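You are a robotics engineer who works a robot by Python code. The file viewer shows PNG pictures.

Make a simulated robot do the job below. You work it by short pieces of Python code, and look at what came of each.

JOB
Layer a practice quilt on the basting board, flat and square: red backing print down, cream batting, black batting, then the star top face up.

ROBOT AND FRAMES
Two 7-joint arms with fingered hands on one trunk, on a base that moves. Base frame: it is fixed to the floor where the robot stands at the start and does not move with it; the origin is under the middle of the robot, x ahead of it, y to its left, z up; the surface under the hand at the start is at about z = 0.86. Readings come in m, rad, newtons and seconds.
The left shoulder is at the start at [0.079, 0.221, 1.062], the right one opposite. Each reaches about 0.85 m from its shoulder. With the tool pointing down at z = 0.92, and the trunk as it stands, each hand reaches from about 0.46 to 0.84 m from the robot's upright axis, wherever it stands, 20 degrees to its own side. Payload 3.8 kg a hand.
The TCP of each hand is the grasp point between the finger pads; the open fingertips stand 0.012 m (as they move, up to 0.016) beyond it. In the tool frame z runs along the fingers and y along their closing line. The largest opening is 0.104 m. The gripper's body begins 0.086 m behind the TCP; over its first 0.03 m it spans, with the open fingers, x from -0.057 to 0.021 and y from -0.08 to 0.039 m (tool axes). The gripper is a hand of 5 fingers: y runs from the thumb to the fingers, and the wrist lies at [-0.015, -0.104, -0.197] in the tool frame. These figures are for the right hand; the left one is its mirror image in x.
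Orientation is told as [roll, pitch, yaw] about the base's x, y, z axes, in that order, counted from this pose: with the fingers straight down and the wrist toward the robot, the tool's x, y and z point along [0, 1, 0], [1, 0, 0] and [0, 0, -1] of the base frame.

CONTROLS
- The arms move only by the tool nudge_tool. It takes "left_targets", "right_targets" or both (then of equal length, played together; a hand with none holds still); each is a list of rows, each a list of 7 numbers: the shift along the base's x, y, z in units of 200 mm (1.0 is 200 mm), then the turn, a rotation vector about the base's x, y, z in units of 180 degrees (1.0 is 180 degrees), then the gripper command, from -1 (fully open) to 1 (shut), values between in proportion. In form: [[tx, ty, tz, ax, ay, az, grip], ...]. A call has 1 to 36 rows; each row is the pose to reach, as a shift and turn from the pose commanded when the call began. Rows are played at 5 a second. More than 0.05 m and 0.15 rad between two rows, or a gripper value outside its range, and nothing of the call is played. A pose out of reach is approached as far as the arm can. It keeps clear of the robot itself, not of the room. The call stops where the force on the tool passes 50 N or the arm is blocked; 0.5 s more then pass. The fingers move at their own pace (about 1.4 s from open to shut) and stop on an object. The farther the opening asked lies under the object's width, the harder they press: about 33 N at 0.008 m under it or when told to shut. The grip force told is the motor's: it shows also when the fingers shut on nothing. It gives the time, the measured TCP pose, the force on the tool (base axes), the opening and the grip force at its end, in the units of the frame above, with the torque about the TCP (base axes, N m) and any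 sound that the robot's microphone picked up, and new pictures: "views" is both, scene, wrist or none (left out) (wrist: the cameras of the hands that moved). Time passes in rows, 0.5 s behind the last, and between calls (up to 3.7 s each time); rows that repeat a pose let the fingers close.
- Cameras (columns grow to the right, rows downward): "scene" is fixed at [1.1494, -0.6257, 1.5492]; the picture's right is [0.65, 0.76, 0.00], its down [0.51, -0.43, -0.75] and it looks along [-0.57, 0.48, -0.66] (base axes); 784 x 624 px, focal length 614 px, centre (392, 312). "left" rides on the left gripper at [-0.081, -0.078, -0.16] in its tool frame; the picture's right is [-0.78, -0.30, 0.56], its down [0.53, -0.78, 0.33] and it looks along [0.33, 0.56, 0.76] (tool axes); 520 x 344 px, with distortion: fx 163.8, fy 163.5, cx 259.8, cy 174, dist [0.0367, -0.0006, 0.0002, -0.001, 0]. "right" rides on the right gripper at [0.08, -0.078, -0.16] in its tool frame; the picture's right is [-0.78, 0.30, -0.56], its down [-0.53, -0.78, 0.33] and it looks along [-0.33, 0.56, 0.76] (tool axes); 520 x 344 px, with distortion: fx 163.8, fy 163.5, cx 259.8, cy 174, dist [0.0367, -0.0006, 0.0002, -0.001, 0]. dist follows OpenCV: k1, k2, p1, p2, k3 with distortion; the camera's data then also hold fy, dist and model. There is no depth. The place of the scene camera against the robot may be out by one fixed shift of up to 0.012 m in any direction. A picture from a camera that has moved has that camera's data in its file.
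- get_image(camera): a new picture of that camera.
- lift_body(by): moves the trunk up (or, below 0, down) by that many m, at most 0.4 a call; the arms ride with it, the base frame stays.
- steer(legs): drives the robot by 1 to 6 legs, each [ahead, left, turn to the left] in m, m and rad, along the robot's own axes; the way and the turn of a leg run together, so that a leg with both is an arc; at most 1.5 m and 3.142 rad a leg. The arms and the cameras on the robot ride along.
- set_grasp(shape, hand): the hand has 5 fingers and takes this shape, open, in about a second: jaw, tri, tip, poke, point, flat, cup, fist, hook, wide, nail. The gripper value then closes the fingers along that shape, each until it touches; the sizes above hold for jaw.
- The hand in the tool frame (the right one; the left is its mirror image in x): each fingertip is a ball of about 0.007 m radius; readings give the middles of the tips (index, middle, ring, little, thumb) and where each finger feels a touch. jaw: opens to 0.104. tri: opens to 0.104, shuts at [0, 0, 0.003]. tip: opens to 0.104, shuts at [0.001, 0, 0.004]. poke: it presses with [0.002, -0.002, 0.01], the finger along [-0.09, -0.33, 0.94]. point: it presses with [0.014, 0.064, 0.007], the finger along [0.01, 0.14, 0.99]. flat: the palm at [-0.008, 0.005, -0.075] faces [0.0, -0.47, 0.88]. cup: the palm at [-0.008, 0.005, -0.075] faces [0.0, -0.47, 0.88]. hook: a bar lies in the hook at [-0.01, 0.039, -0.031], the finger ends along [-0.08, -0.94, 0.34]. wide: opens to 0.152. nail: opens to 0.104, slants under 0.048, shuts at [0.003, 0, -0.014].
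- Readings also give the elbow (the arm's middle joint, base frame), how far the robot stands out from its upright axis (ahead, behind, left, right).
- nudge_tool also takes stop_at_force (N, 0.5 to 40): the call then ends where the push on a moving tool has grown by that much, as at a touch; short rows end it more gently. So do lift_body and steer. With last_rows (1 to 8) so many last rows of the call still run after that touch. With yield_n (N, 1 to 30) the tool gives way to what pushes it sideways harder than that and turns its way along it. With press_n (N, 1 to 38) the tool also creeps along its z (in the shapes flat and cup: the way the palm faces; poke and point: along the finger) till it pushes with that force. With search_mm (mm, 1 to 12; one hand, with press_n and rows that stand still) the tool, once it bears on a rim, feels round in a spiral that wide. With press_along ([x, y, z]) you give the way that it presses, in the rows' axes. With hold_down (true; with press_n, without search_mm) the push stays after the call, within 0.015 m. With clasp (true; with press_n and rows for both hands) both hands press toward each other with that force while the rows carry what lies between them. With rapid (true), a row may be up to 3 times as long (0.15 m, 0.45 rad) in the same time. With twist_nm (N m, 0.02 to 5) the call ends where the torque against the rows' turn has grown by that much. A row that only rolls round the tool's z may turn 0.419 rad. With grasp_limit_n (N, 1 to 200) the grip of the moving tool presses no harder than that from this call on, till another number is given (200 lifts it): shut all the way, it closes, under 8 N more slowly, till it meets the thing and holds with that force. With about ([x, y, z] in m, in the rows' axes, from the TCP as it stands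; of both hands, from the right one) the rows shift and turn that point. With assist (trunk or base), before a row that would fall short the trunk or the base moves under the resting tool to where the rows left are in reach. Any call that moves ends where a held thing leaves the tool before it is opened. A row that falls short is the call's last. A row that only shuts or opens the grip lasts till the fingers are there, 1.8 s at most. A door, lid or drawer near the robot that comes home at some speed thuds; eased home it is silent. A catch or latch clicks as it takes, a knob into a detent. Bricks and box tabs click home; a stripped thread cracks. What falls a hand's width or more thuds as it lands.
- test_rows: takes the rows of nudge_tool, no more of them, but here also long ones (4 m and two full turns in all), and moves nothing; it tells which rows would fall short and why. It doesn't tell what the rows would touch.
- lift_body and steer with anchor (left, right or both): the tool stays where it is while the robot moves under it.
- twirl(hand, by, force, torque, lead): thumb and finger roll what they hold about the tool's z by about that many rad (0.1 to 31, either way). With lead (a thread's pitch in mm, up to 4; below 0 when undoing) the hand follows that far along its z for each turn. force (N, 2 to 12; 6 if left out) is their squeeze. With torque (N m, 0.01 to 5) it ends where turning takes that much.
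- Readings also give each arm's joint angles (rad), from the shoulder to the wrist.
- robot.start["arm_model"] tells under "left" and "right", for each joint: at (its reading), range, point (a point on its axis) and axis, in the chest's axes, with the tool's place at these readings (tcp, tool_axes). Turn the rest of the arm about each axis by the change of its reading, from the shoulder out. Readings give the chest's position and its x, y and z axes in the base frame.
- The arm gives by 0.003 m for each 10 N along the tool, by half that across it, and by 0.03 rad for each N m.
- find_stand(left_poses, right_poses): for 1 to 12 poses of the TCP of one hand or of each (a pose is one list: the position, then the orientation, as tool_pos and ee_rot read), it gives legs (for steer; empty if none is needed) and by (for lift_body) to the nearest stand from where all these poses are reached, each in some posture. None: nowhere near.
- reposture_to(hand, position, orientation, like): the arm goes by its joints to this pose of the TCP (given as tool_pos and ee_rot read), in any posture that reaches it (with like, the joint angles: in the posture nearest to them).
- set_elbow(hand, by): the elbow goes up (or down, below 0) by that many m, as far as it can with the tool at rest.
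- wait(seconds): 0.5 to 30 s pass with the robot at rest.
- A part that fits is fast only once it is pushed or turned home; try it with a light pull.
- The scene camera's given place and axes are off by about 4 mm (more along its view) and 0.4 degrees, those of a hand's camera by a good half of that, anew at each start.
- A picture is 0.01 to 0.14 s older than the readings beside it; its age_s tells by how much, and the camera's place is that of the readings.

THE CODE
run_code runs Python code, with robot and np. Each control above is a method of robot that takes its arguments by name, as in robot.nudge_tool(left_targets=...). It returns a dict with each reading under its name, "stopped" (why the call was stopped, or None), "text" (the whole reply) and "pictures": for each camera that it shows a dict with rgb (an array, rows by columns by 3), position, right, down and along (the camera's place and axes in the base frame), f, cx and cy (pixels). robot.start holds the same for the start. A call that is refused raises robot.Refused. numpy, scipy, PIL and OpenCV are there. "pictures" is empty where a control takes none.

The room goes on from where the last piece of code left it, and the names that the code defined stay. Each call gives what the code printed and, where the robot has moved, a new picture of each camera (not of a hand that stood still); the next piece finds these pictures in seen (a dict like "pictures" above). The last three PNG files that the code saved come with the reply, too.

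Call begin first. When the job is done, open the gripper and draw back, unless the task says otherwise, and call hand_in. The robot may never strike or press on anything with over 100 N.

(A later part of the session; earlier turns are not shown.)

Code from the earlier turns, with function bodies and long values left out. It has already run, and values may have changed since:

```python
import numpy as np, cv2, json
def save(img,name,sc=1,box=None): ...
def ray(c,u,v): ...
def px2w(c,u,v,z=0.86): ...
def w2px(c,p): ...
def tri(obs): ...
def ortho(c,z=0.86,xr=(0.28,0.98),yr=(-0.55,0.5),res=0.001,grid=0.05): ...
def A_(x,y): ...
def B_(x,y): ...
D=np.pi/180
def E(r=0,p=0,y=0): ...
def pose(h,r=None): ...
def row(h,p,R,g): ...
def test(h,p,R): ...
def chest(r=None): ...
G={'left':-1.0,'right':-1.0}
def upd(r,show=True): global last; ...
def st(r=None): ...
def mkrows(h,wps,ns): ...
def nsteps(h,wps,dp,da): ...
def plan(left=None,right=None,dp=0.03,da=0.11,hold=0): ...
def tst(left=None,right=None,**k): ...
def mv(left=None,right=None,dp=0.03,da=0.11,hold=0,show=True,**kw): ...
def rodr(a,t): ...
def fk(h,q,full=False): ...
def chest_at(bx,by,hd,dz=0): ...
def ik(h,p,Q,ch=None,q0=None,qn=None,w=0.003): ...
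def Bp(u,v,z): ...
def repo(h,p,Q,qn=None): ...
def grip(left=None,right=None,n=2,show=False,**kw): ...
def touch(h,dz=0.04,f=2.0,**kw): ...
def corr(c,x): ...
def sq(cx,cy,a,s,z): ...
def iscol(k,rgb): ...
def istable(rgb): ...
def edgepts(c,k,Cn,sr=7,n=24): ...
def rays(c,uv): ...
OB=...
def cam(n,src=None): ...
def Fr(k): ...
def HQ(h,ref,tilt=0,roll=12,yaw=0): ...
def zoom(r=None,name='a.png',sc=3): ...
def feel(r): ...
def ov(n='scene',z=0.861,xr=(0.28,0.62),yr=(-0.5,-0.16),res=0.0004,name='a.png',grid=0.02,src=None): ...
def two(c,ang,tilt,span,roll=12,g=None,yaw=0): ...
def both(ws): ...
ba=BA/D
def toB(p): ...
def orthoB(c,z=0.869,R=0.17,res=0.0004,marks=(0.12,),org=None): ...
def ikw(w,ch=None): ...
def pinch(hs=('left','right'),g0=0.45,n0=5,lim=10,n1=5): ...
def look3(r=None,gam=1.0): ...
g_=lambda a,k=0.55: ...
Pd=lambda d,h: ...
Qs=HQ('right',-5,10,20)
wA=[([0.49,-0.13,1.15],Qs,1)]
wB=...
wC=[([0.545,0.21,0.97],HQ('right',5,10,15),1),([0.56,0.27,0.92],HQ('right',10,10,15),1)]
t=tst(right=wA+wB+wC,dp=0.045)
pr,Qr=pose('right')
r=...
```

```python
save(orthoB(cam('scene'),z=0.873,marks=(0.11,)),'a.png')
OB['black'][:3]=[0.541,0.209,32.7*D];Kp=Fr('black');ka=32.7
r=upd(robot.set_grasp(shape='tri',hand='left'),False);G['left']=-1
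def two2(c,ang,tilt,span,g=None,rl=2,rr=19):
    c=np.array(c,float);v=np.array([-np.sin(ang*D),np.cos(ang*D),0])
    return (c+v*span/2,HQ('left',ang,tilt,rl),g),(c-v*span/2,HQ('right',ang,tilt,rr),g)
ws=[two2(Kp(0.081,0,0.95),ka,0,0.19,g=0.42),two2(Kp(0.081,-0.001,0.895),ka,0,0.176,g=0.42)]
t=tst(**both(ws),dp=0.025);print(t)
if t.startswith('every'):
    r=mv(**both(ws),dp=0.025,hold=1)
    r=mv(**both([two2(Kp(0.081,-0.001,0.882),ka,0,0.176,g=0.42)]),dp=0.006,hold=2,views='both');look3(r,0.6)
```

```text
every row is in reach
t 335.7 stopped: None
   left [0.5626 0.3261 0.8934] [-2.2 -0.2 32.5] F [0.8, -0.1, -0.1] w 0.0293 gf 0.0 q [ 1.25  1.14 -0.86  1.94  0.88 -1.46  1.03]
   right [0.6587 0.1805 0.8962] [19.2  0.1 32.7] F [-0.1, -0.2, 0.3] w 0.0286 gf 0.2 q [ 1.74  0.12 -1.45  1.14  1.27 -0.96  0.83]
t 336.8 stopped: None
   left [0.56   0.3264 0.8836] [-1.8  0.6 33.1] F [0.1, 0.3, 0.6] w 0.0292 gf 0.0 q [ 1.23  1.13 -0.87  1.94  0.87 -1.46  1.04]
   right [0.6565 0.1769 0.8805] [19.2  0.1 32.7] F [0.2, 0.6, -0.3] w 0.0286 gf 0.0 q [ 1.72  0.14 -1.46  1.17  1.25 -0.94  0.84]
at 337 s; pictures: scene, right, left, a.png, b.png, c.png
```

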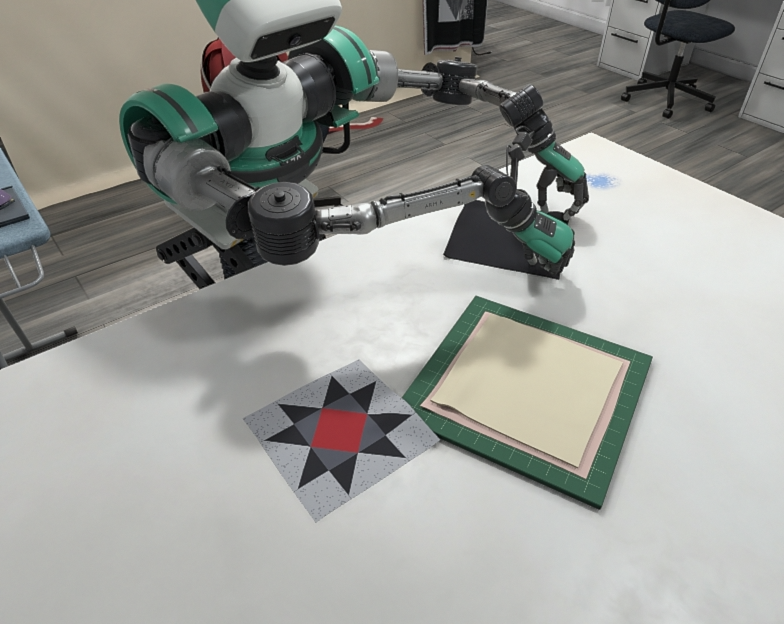

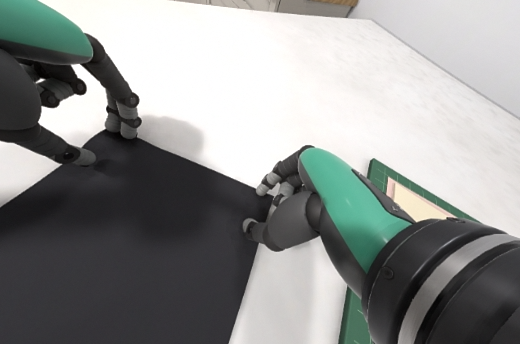

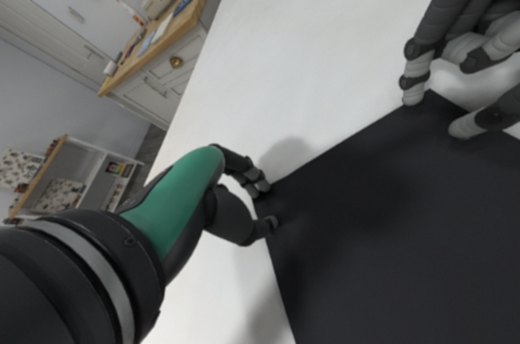

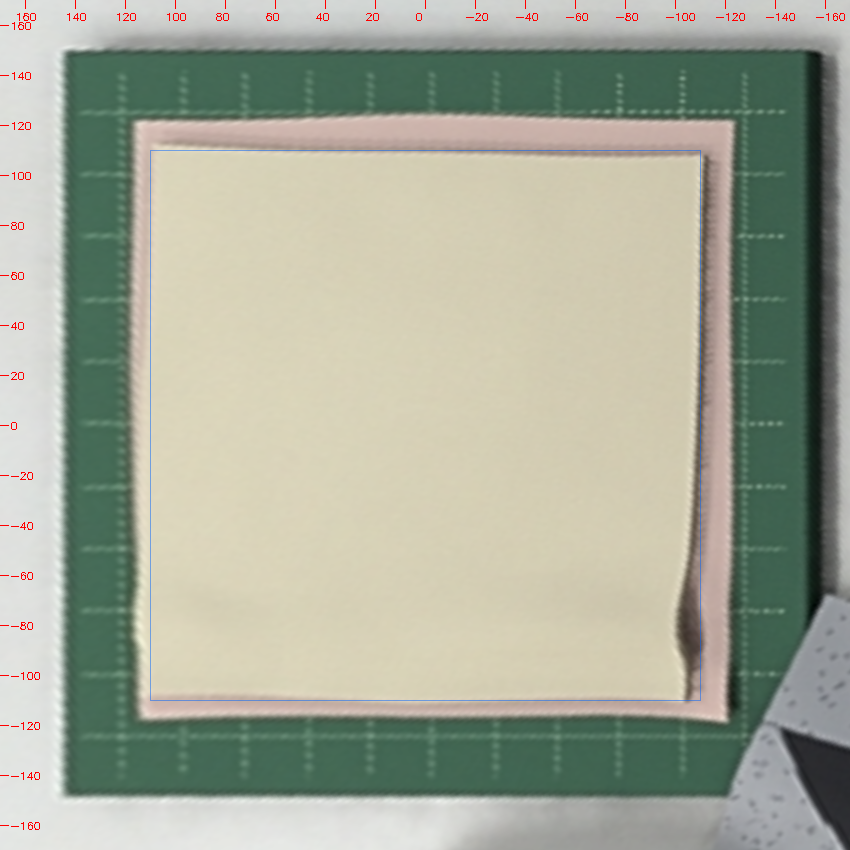

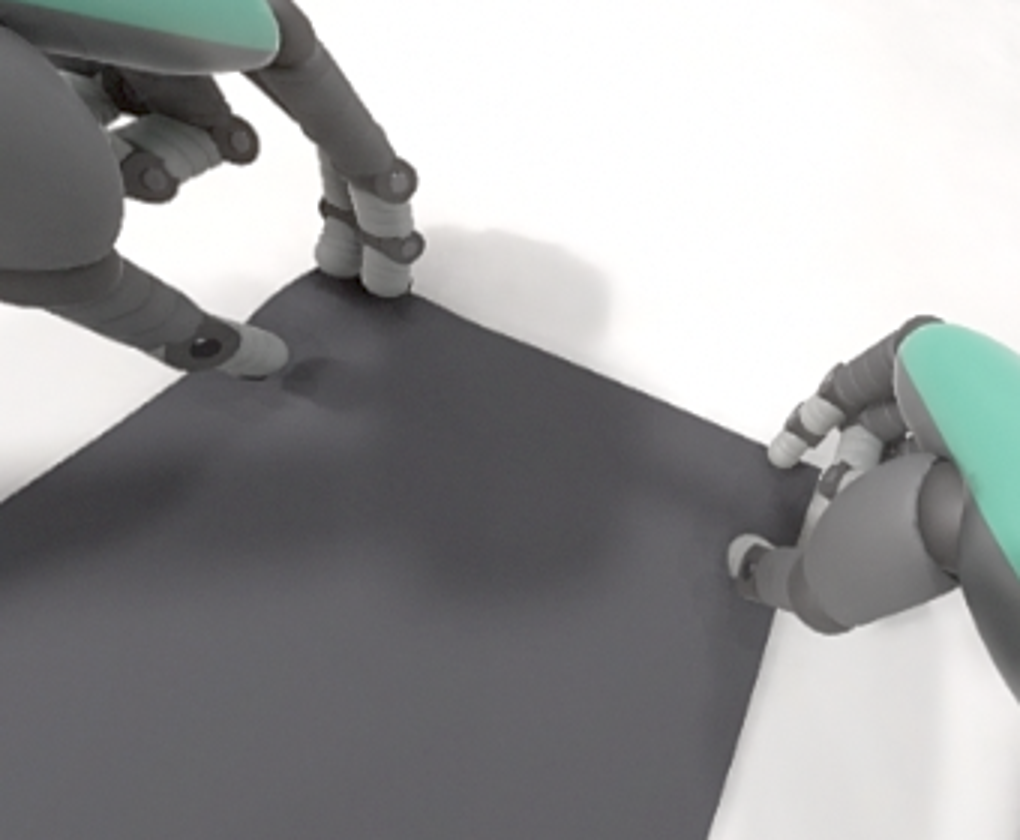

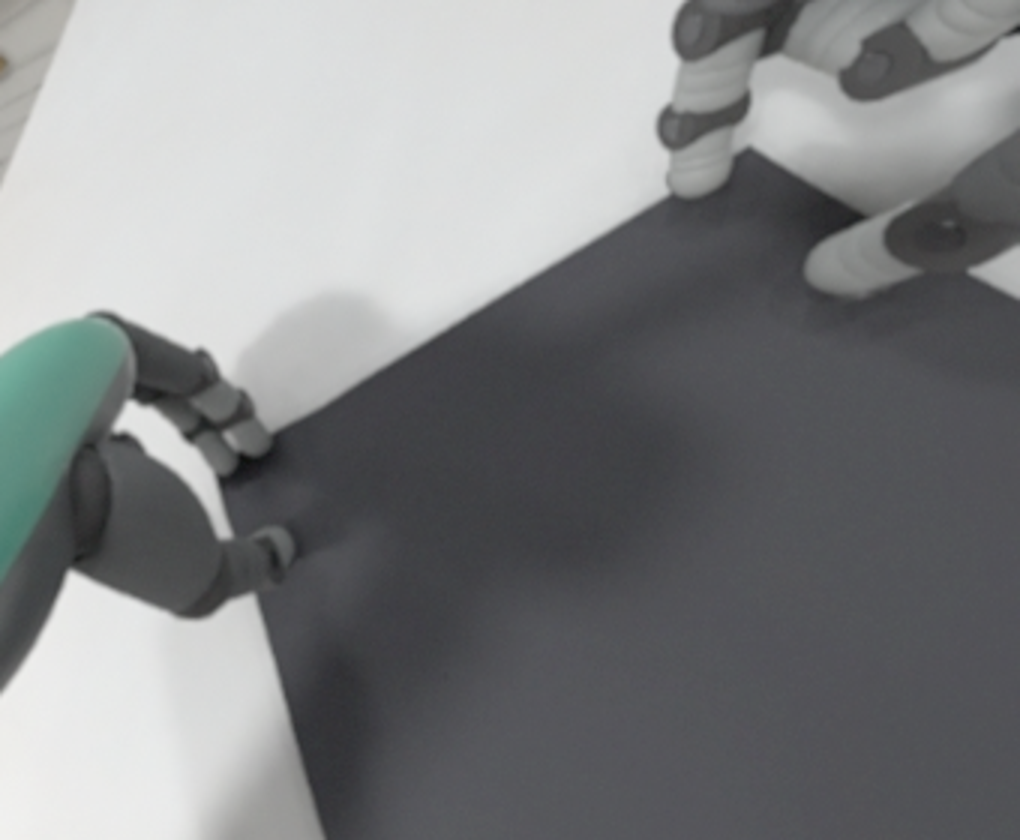

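```python
r=mv(**both([two2(Kp(0.079,-0.001,0.877),ka,0,0.176,g=0.42)]),dp=0.004,hold=1)
r=grip(left=0.42,right=0.42,n=6,show=True,press_n=4,press_along=[0,0,-1],grasp_limit_n=9);feel(r)
r=grip(left=1,right=1,n=6,show=True,press_n=4,press_along=[0,0,-1],grasp_limit_n=9);feel(r)
r=upd(robot.wait(seconds=1.0));feel(r)
pl,Ql=pose('left');pr,Qr=pose('right');print(np.linalg.norm(pl-pr))
r=mv(left=(pl+[0,0,0.02],Ql,1),right=(pr+[0,0,0.02],Qr,1),dp=0.004,hold=1,views='both');feel(r)
look3(r,0.6)
```

```text
t 337.8 stopped: None
   left [0.5621 0.3246 0.8765] [-2.1 -0.2 32.5] F [0.1, -0.7, -0.2] w 0.0292 gf 0.1 q [ 1.21  1.14 -0.87  1.95  0.86 -1.43  1.04]
   right [0.6565 0.1764 0.8777] [18.6 -0.1 32.5] F [0.6, -0.2, -0.5] w 0.0286 gf 0.0 q [ 1.72  0.14 -1.47  1.18  1.23 -0.94  0.85]
t 339.5 stopped: None
   left [0.5616 0.3261 0.8737] [-2.1 -0.1 32.4] F [0.4, 0.5, 3.0] w 0.0301 gf 0.1 q [ 1.21  1.14 -0.87  1.95  0.85 -1.42  1.05]
   right [0.6549 0.175  0.8734] [18.5 -0.3 32.7] F [-0.9, 0.5, 3.4] w 0.031 gf 0.0 q [ 1.71  0.14 -1.47  1.18  1.23 -0.93  0.85]
   left idx [-0.0087, 0.0219, 0.0044] th [0.0003, -0.0227, 0.0032] touch None mean [0.19, -0.11, 2.48]
   right idx [-0.0002, 0.0213, 0.004] th [0.0001, -0.0223, 0.0032] touch None mean [0.25, -0.15, 2.06]
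t 341.2 stopped: None
   left [0.5613 0.3243 0.8765] [-2.1 -0.2 32.4] F [1.9, -0.4, 4.8] w 0.0 gf 3.3 q [ 1.21  1.14 -0.87  1.95  0.85 -1.42  1.05]
   right [0.6545 0.1749 0.8739] [18.6 -0.3 32.7] F [-0.7, 0.4, 3.9] w 0.0001 gf 8.1 q [ 1.71  0.14 -1.47  1.18  1.23 -0.93  0.85]
   left idx [-0.0099, 0.0032, 0.0037] th [0.0002, -0.0118, 0.0043] touch None mean [-0.1, -0.13, 4.23]
   right idx [0.0011, 0.0068, 0.0046] th [0.0004, -0.0123, 0.0044] touch None mean [0.14, -0.06, 4.48]
t 342.2 stopped: None
   left [0.5614 0.3242 0.8762] [-2.1 -0.2 32.4] F [0.7, 0.0, 5.0] w 0.0 gf 8.7 q [ 1.2   1.14 -0.87  1.95  0.85 -1.42  1.05]
   right [0.655  0.1749 0.8737] [18.6 -0.2 32.7] F [1.6, 0.8, 3.9] w 0.0001 gf 8.8 q [ 1.71  0.14 -1.47  1.18  1.23 -0.93  0.85]
   left idx [-0.0084, 0.0033, 0.0043] th [0.0008, -0.0106, 0.005] touch None mean [0.82, -0.18, 5.23]
   right idx [0.0018, 0.0044, 0.0042] th [0.0011, -0.011, 0.005] touch None mean [0.55, 0.5, 3.5]
0.17623194943028916
t 344.4 stopped: None
   left [0.5611 0.324  0.891 ] [-2.1 -0.2 32.5] F [0.3, 0.1, 1.2] w 0.0 gf 9.5 q [ 1.23  1.14 -0.85  1.95  0.88 -1.46  1.03]
   right [0.6552 0.1747 0.8909] [18.6 -0.1 32.7] F [0.3, 0.2, -0.4] w 0.0001 gf 9.3 q [ 1.73  0.14 -1.45  1.18  1.24 -0.96  0.85]
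   left idx [-0.0088, 0.0025, 0.0039] th [0.0008, -0.0106, 0.005] touch None mean None
   right idx [0.0018, 0.0044, 0.0042] th [0.0011, -0.011, 0.005] touch None mean None
at 344 s; pictures: scene, right, left, b.png, c.png
```

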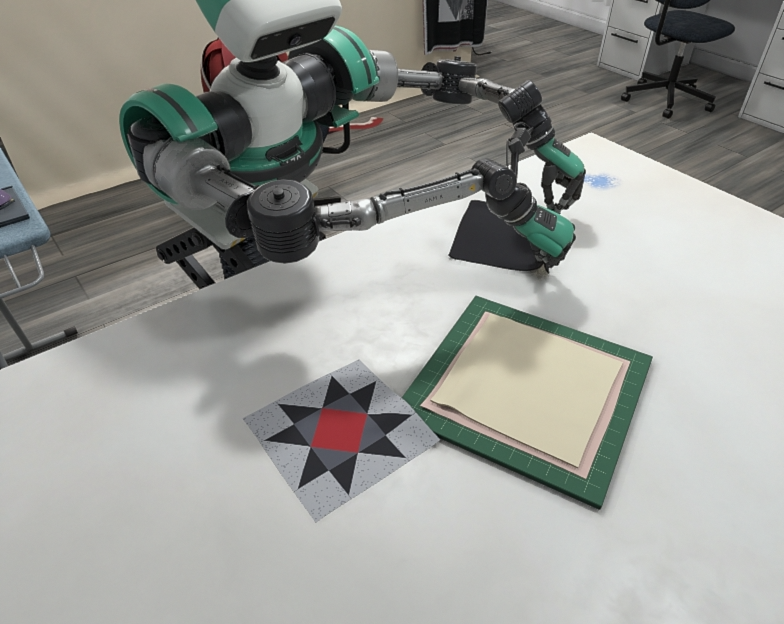

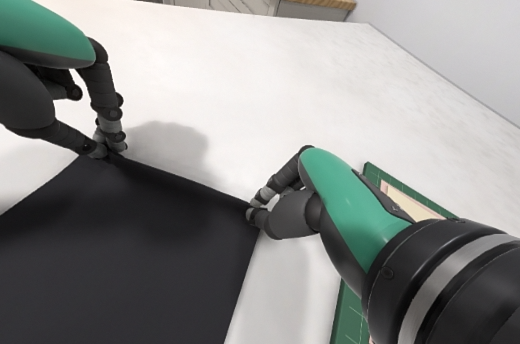

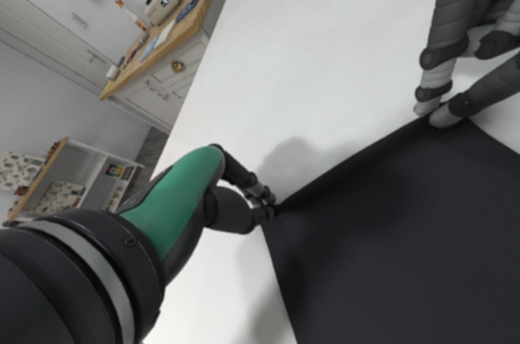

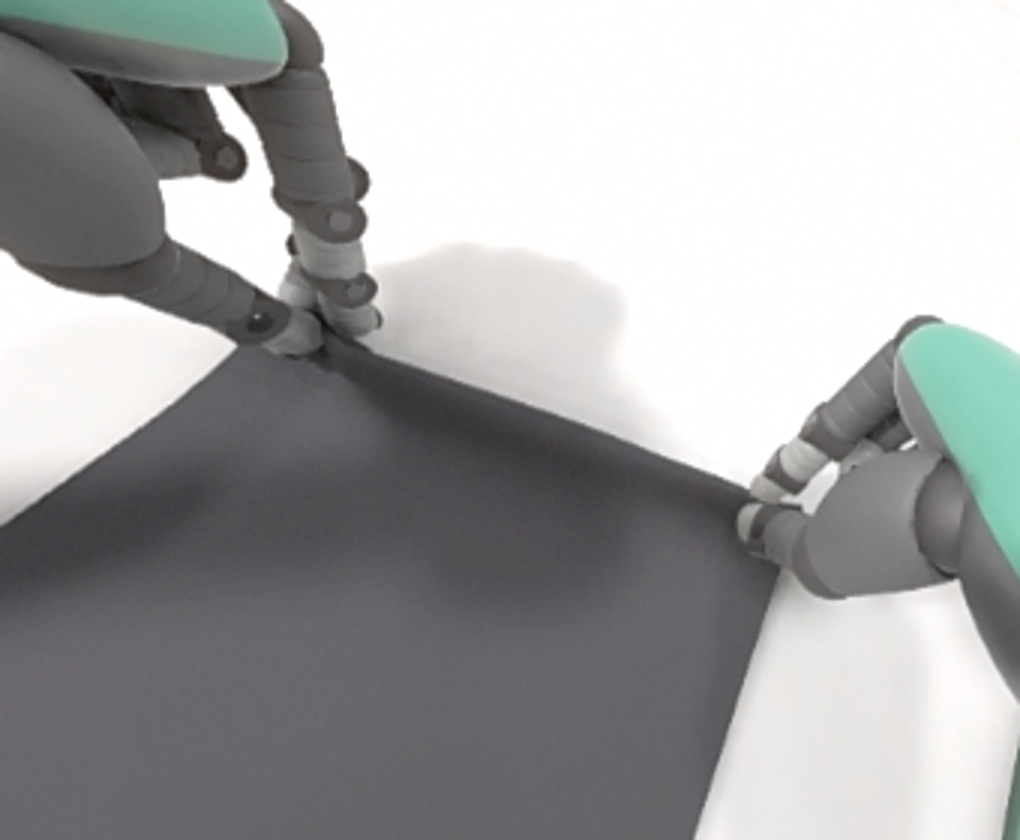

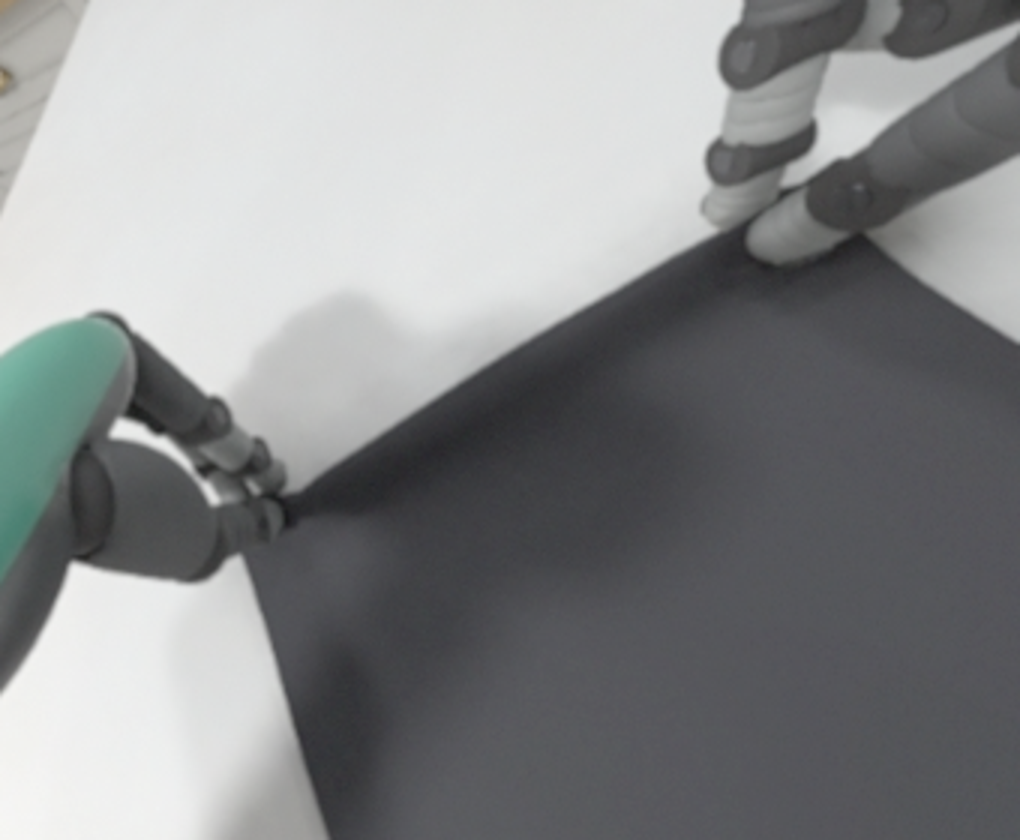

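```python
sp=0.172
ws=[two2(Kp(0.075,0,0.95),ka,0,sp),two2(Kp(0.07,0,1.03),ka,12,sp),two2(Kp(0.09,-0.02,1.105),28,25,sp)]
ws2=[two2(Bp(-0.03,0.14,1.11),23,35,sp),two2(Bp(0.085,0,1.10),ba,47,sp)]
print(tst(**both(ws+ws2+[two2(Bp(0.12,0,1.08),ba,50,sp)]),dp=0.03))
t=tst(**both(ws),dp=0.008);print(t)
if t.startswith('every'):
    r=mv(**both(ws),dp=0.008,hold=2);feel(r);print(np.linalg.norm(pose('left')[0]-pose('right')[0]))
```

```text
every row is in reach
every row is in reach
t 351.0 stopped: None
   left [0.5858 0.3172 1.1066] [ -2.1 -25.   27.9] F [-0.6, 0.7, 0.6] w 0.0 gf 8.8 q [ 1.55  1.05 -0.74  2.    0.76 -1.56  0.9 ]
   right [0.6681 0.1651 1.1051] [ 19.  -24.9  28. ] F [0.4, 0.3, 0.5] w 0.0001 gf 9.1 q [ 1.98  0.28 -1.34  1.43  1.   -0.96  1.09]
   left idx [-0.0104, 0.0024, 0.0039] th [0.0002, -0.0099, 0.0039] touch None mean [-0.19, -0.16, -0.16]
   right idx [0.0018, 0.0044, 0.0042] th [0.0011, -0.011, 0.005] touch None mean [-0.24, -0.43, -0.03]
0.17294493343258138
at 351 s; pictures: scene, right, left
```

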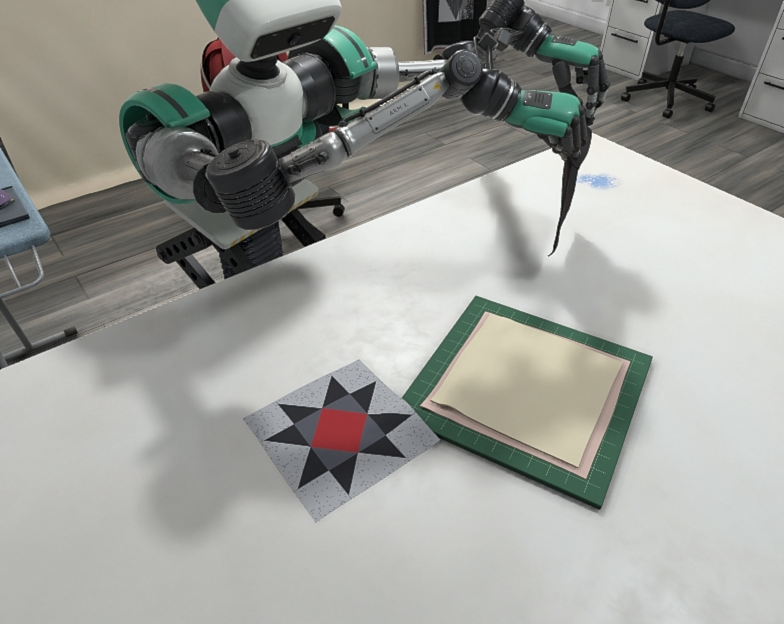

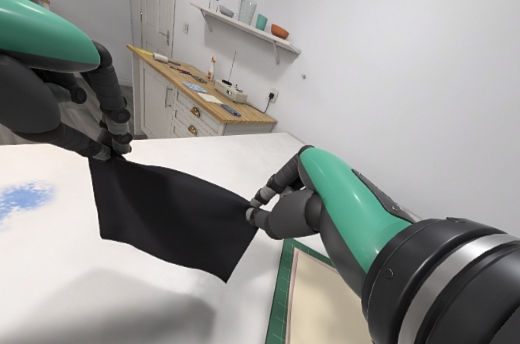

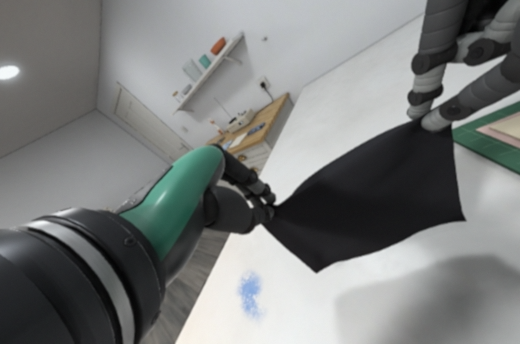

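```python
r=mv(**both(ws2[:1]),dp=0.008,hold=1,views='wrist');feel(r);print(np.linalg.norm(pose('left')[0]-pose('right')[0]))
ok=r['stopped'] is None and r['left_fingertips'][4][1]<-0.006 and r['right_fingertips'][4][1]<-0.006
if ok:
    r=mv(**both(ws2[1:]),dp=0.008,hold=3);feel(r);print(np.linalg.norm(pose('left')[0]-pose('right')[0]))
```

```text
t 357.3 stopped: None
   left [0.7151 0.1308 1.109 ] [ -1.7 -34.9  22.9] F [-1.4, 0.1, -0.4] w 0.0 gf 9.1 q [ 1.71  0.46 -1.04  1.68  0.34 -1.53  1.06]
   right [ 0.7811 -0.0265  1.1102] [ 19.1 -34.7  22.9] F [0.2, 0.2, 0.5] w 0.0001 gf 8.5 q [ 1.89  0.76 -1.31  1.56  1.08 -0.69  0.83]
   left idx [-0.0104, 0.0024, 0.0039] th [0.0002, -0.0099, 0.0039] touch None mean None
   right idx [0.0018, 0.0044, 0.0042] th [0.0011, -0.011, 0.005] touch None mean None
0.17058936074679454
t 362.8 stopped: None
   left [0.8748 0.0411 1.0983] [ -2.5 -47.2  20.9] F [-0.5, 0.2, 0.4] w 0.0 gf 9.2 q [ 1.82 -0.08 -1.23  0.76  0.05 -0.99  1.24]
   right [ 0.9347 -0.1191  1.0997] [ 18.7 -47.3  20.6] F [-0.2, -1.1, 0.1] w 0.0001 gf 9.0 q [ 1.73  0.57 -1.1   0.86  1.72 -0.39 -0.24]
   left idx [-0.0104, 0.0024, 0.0039] th [0.0002, -0.0099, 0.0039] touch None mean [0.67, 0.13, 0.11]
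   right idx [0.0018, 0.0044, 0.0042] th [0.0011, -0.011, 0.005] touch None mean [-0.03, -0.26, -0.06]
0.1710380367052896
at 363 s; pictures: scene, right, left
```

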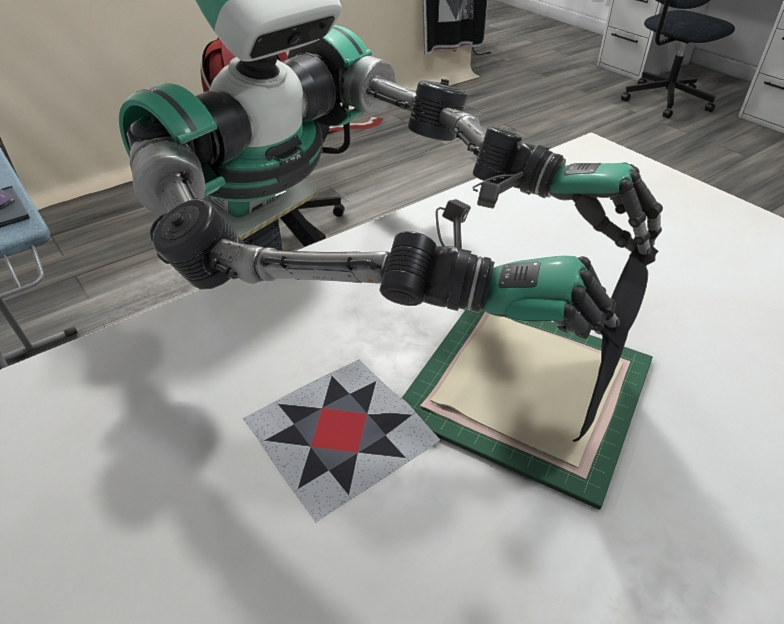

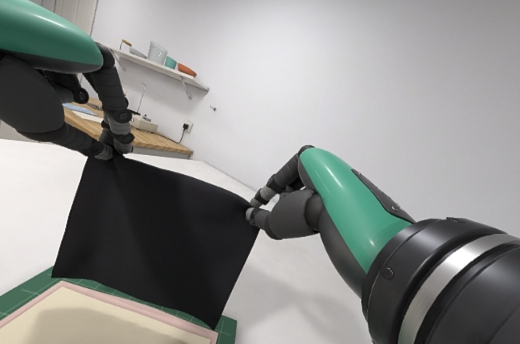

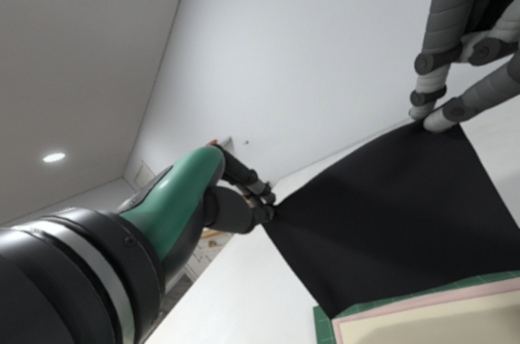

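```python
cs,cr,cl=cam('scene'),cam('right'),cam('left')
p,e=tri([(cs,573,440),(cr,214,331)]);print(toB(p),e)
p,e=tri([(cr,52,277),(cl,330,320)]);print(toB(p),e)
print(toB(pose('left')[0]),toB(pose('right')[0]))
for z in (0.905,0.91,0.915):
    print([np.round(toB(px2w(cr,*uv,z)),3) for uv in ((90,279),(130,295),(170,308),(200,320))])
save(g_(seen['scene']['rgb'],0.7),'a.png',3.5,(500,220,740,520));save(g_(seen['right']['rgb'],0.7),'b.png',4,(20,130,280,344))
```

```text
[ 0.0912 -0.1059  0.912 ] [np.float64(0.0010674026812859721), np.float64(0.0010674026812859364)]
[0.0944 0.1084 0.9061] [np.float64(0.0005430750285979021), np.float64(0.0005430750285978658)]
[0.0853 0.0856 1.0983] [ 0.0856 -0.0855  1.0997]
[array([0.106, 0.074, 0.905]), array([0.103, 0.017, 0.905]), array([ 0.104, -0.039,  0.905]), array([ 0.102, -0.084,  0.905])]
[array([0.103, 0.072, 0.91 ]), array([0.099, 0.016, 0.91 ]), array([ 0.1 , -0.04,  0.91]), array([ 0.098, -0.084,  0.91 ])]
[array([0.099, 0.069, 0.915]), array([0.095, 0.014, 0.915]), array([ 0.096, -0.04 ,  0.915]), array([ 0.094, -0.083,  0.915])]
at 363 s; pictures: a.png, b.png
```

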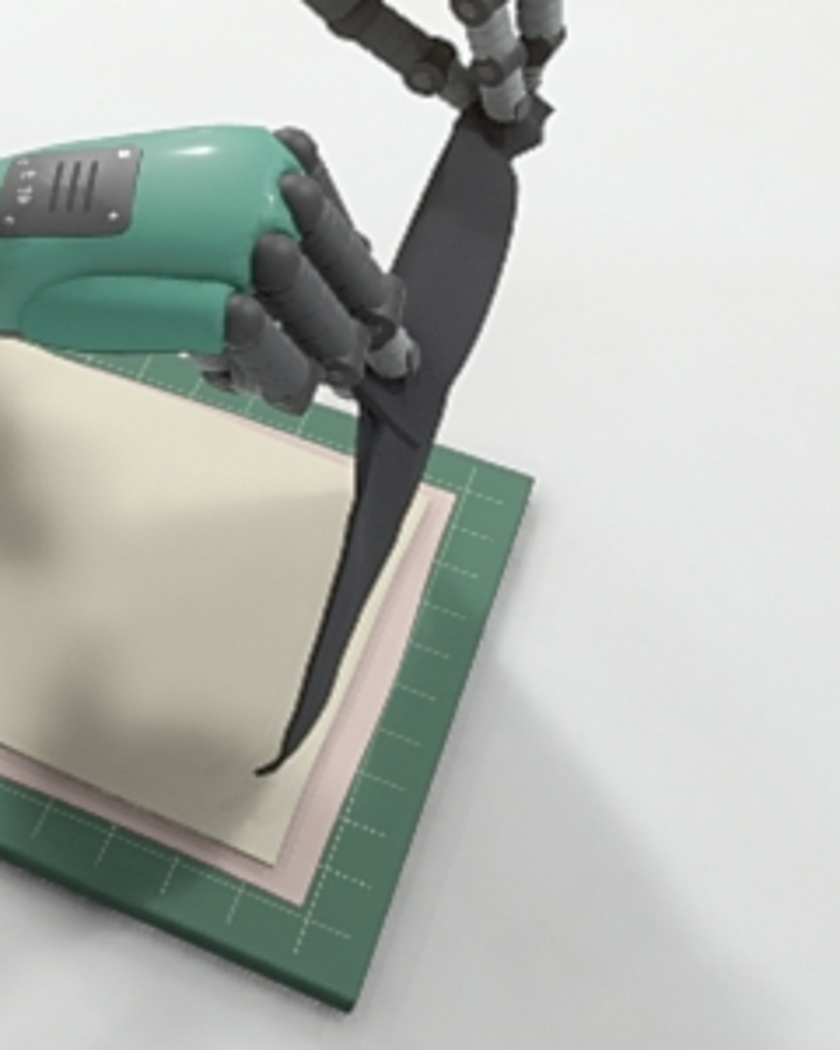

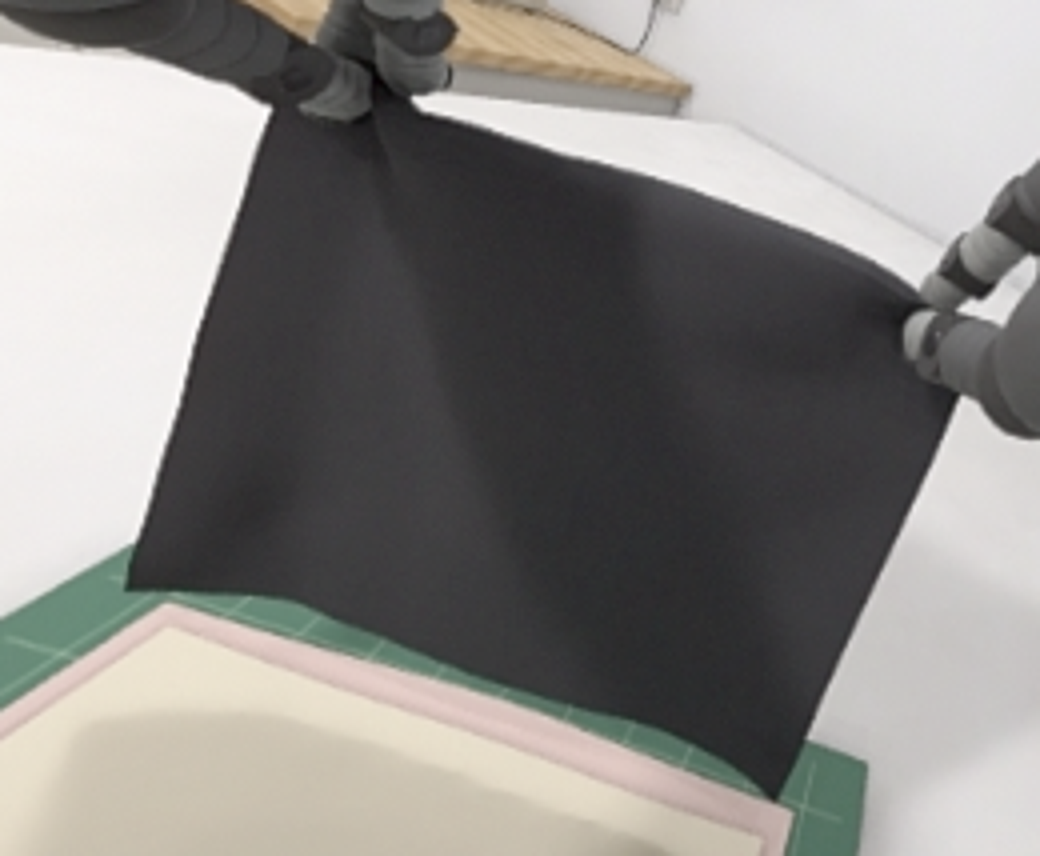

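```python
sp=0.173;v0=0.0
r=mv(**both([two2(Bp(0.102,v0,1.078),ba,48,sp)]),dp=0.005,hold=3);print(toB(pose('left')[0]),toB(pose('right')[0]))
ws=[two2(Bp(0.098,v0,1.064),ba,48,sp),two2(Bp(0.078,v0,1.056),ba,48,sp),two2(Bp(0.053,v0,1.044),ba,47,sp),two2(Bp(0.028,v0,1.028),ba,45,sp)]
t=tst(**both(ws),dp=0.006);print(t)
if t.startswith('every'):
    r=mv(**both(ws),dp=0.006,hold=2,views='both');print(toB(pose('left')[0]),toB(pose('right')[0]))
    save(g_(orthoB(cam('scene',r['pictures']),z=0.876,marks=(0.11,)),0.7),'a.png');save(g_(r['pictures']['scene']['rgb'],0.7),'b.png',4,(460,260,700,500))
```

```text
t 366.0 stopped: None
   left [0.891  0.0479 1.0793] [ -1.6 -48.   20.2] F [0.5, -1.0, -0.4] w 0.0 gf 9.1 q [ 1.87 -0.12 -1.42  0.63  0.15 -0.89  1.34]
   right [ 0.9498 -0.1159  1.079 ] [ 19.5 -48.   20.2] F [-0.1, 0.1, -0.2] w 0.0001 gf 8.9 q [ 1.69  0.48 -1.    0.72  1.81 -0.4  -0.46]
[0.1028 0.0863 1.0793] [ 0.1009 -0.0877  1.079 ]
every row is in reach
t 370.0 stopped: None
   left [0.8204 0.0226 1.0276] [ -1.9 -45.2  20. ] F [0.1, 0.1, -0.9] w 0.0 gf 8.7 q [ 1.77  0.11 -1.45  1.2   0.11 -1.21  1.44]
   right [ 0.8821 -0.1392  1.0277] [ 18.9 -45.3  20.2] F [-0.3, -0.3, -0.3] w 0.0001 gf 9.3 q [ 1.64  0.86 -1.28  1.29  1.38 -0.23  0.27]
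[0.0278 0.0872 1.0276] [ 0.0293 -0.086   1.0277]
at 370 s; pictures: scene, right, left, a.png, b.png
```

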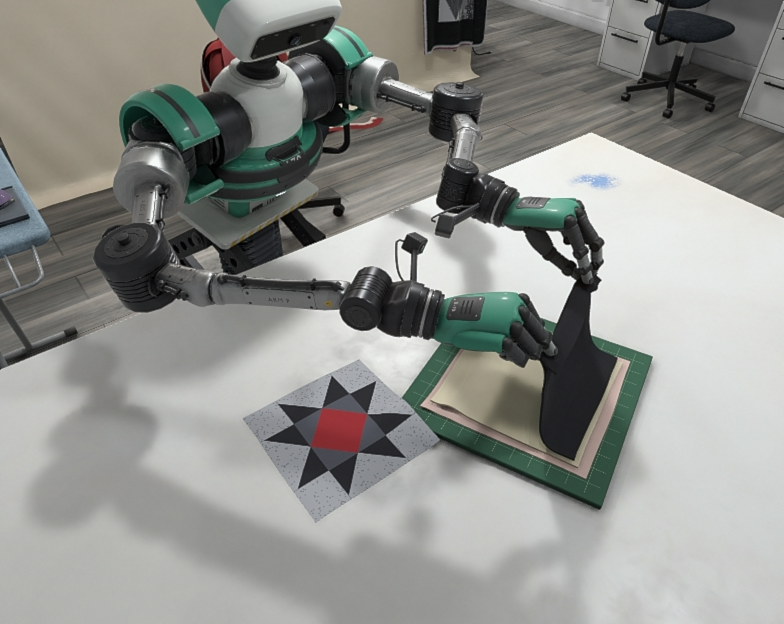

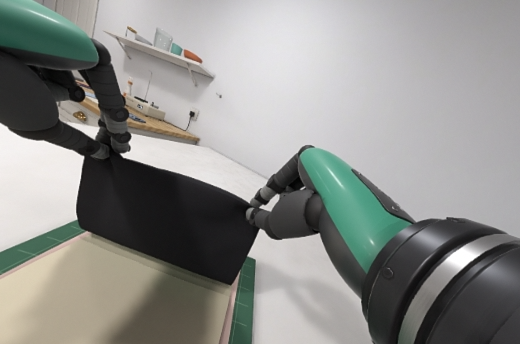

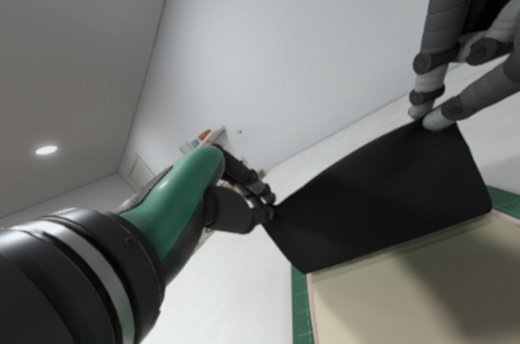

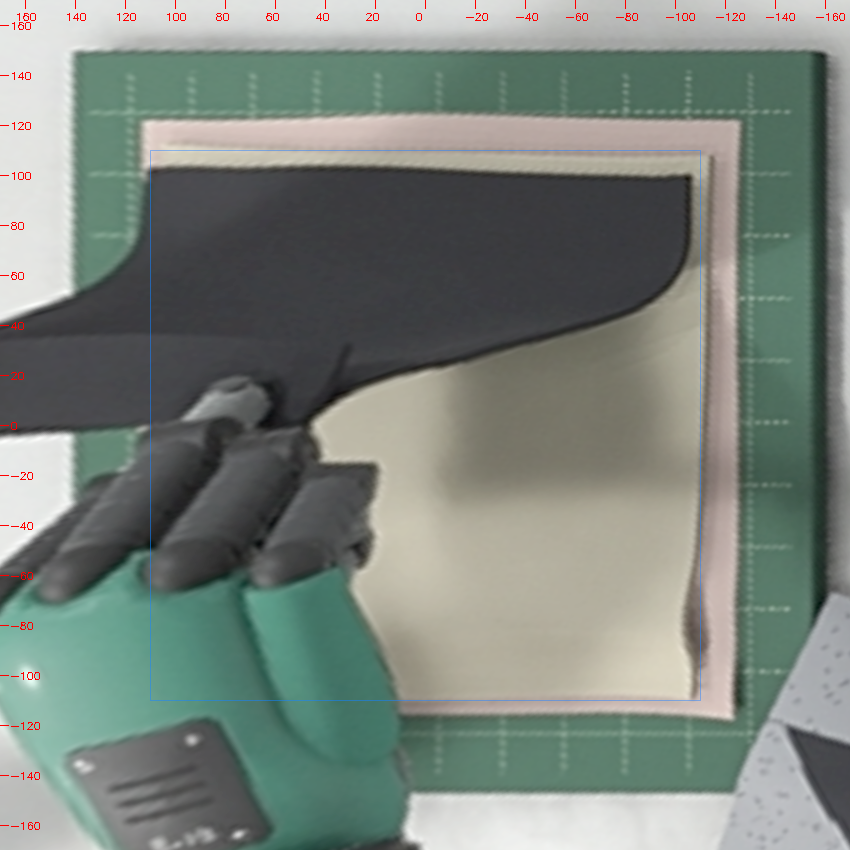

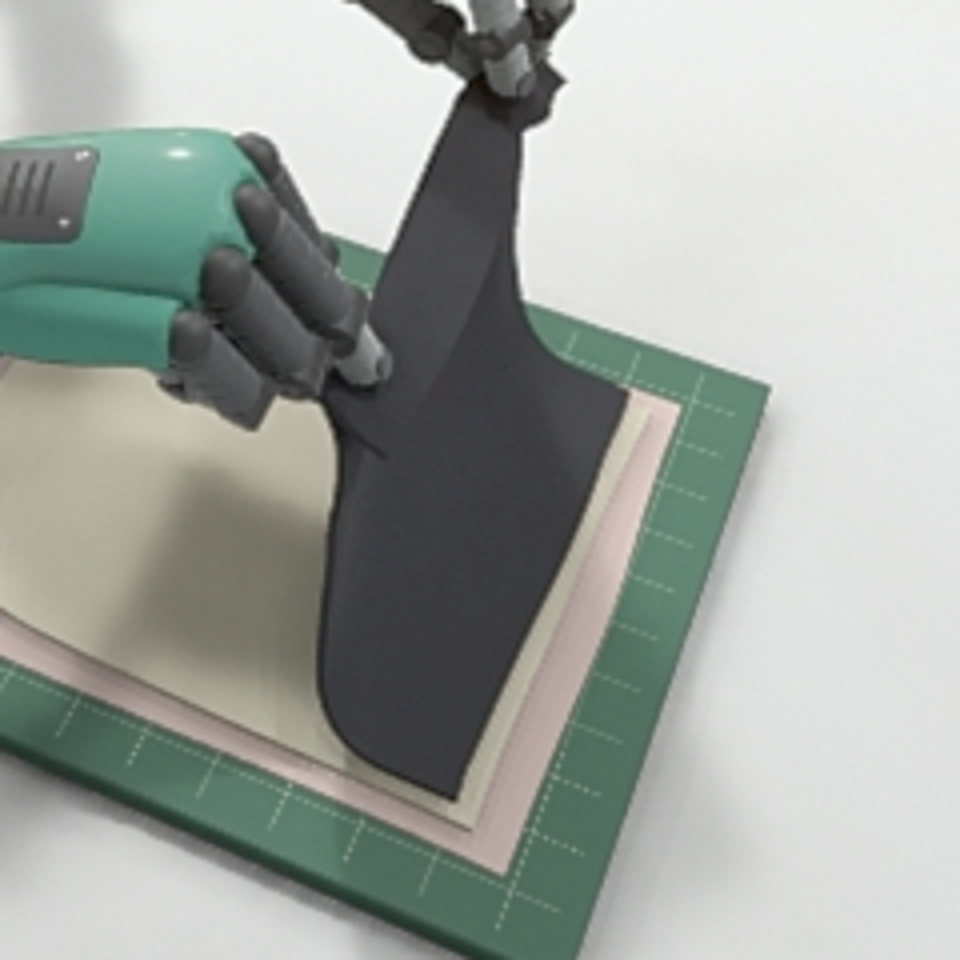

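```python
du=0.009;v0=-0.001
ws=[two2(Bp(0.07,v0,1.06),ba,47,sp),two2(Bp(0.102+du,v0,1.082),ba,48,sp)]
r=mv(**both(ws),dp=0.006,hold=2)
r=mv(**both([two2(Bp(0.102+du,v0,1.078),ba,48,sp)]),dp=0.005,hold=3);print(toB(pose('left')[0]),toB(pose('right')[0]))
ws=[two2(Bp(0.098+du,v0,1.064),ba,48,sp),two2(Bp(0.078+du,v0,1.056),ba,48,sp),two2(Bp(0.053+du,v0,1.044),ba,47,sp),two2(Bp(0.028+du,v0,1.028),ba,45,sp)]
t=tst(**both(ws),dp=0.006);print(t)
if t.startswith('every'):
    r=mv(**both(ws),dp=0.006,hold=2,views='both');print(toB(pose('left')[0]),toB(pose('right')[0]))
    save(g_(orthoB(cam('scene',r['pictures']),z=0.876,marks=(0.11,)),0.7),'a.png')
```

```text
t 374.0 stopped: None
   left [0.8997 0.0485 1.0826] [ -2.3 -48.   20.8] F [1.0, 1.0, -0.2] w 0.0 gf 9.3 q [ 1.9  -0.18 -1.47  0.49  0.2  -0.82  1.35]
   right [ 0.959  -0.1119  1.082 ] [ 19.2 -47.7  20.7] F [-0.1, 1.0, 0.0] w 0.0001 gf 9.1 q [ 1.73  0.4  -0.95  0.58  1.86 -0.44 -0.58]
t 375.1 stopped: None
   left [0.8994 0.0533 1.0781] [ -1.7 -47.8  20.2] F [-0.1, -0.9, -0.6] w 0.0 gf 9.6 q [ 1.89 -0.16 -1.47  0.53  0.2  -0.83  1.35]
   right [ 0.9604 -0.113   1.0774] [ 18.7 -48.2  20.3] F [-0.7, 0.7, 0.7] w 0.0001 gf 8.8 q [ 1.7   0.42 -0.96  0.62  1.85 -0.41 -0.56]
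[0.1126 0.0884 1.0781] [ 0.1118 -0.0887  1.0774]
every row is in reach
t 379.5 stopped: None
   left [0.828  0.0224 1.0278] [ -2.  -45.3  20.1] F [0.6, 0.6, 1.0] w 0.0 gf 8.7 q [ 1.82  0.09 -1.52  1.15  0.16 -1.18  1.48]
   right [ 0.8889 -0.1376  1.0282] [ 19.1 -44.8  20.3] F [-0.3, 0.6, 0.8] w 0.0001 gf 9.0 q [ 1.68  0.83 -1.33  1.24  1.5  -0.22  0.18]
[0.0349 0.0843 1.0278] [ 0.0362 -0.0869  1.0282]
at 379 s; pictures: scene, right, left, a.png
```

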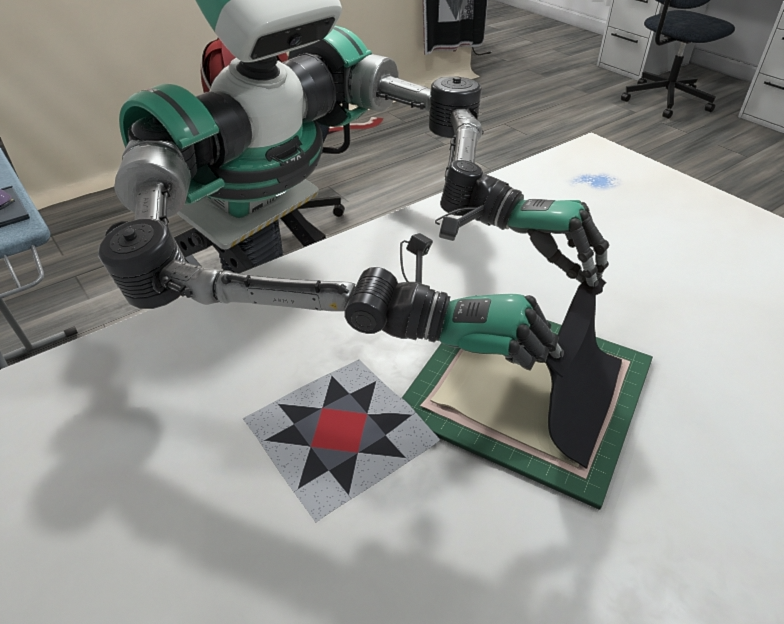

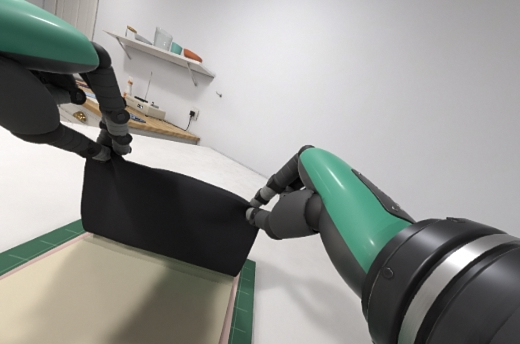

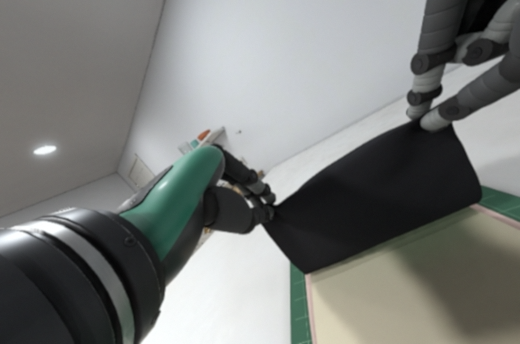

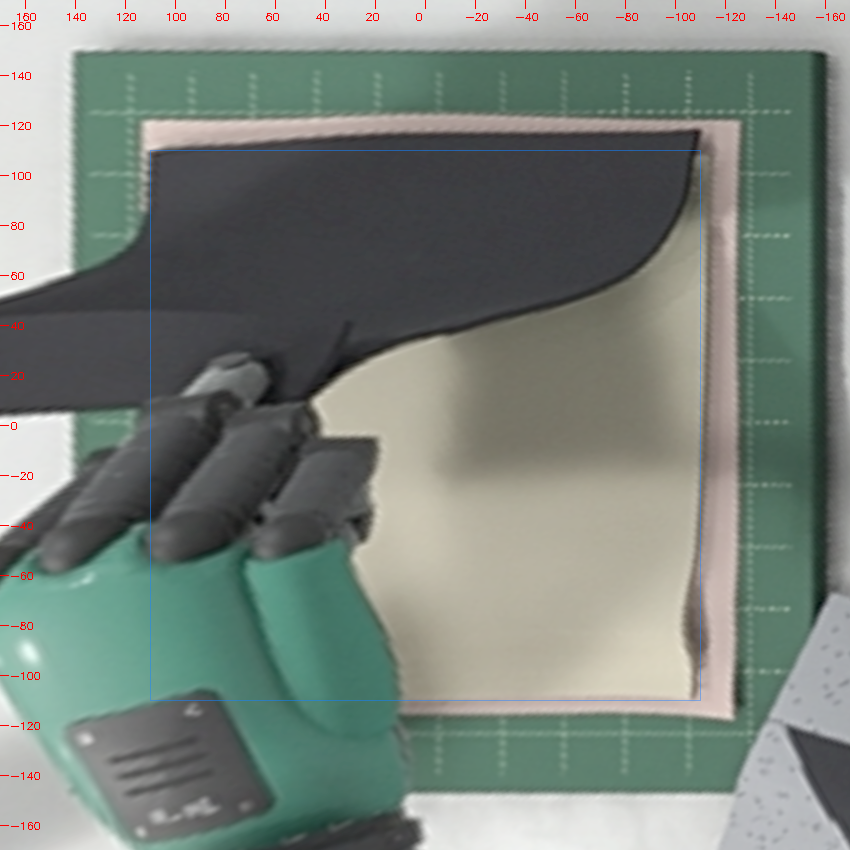

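```python
wl=(Bp(0.031,0.085,1.026),HQ('left',ba,45,2),None);wr=(Bp(0.023,-0.088,1.027),HQ('right',ba,45,19),None)
r=mv(left=wl,right=wr,dp=0.003,hold=2,views='scene');print(toB(pose('left')[0]),toB(pose('right')[0]))
save(g_(orthoB(cam('scene',r['pictures']),z=0.876,marks=(0.11,)),0.7),'a.png')
```

```text
t 380.9 stopped: None
   left [0.8252 0.0211 1.0259] [ -2.5 -44.8  20.9] F [-0.1, -0.3, -0.5] w 0.0 gf 8.9 q [ 1.82  0.09 -1.52  1.16  0.16 -1.2   1.48]
   right [ 0.8763 -0.1426  1.027 ] [ 18.6 -45.1  20.6] F [0.0, -0.5, -0.1] w 0.0001 gf 8.8 q [ 1.67  0.89 -1.33  1.32  1.37 -0.22  0.31]
[0.0318 0.0841 1.0259] [ 0.0227 -0.0872  1.027 ]
at 381 s; pictures: scene, right, left, a.png
```

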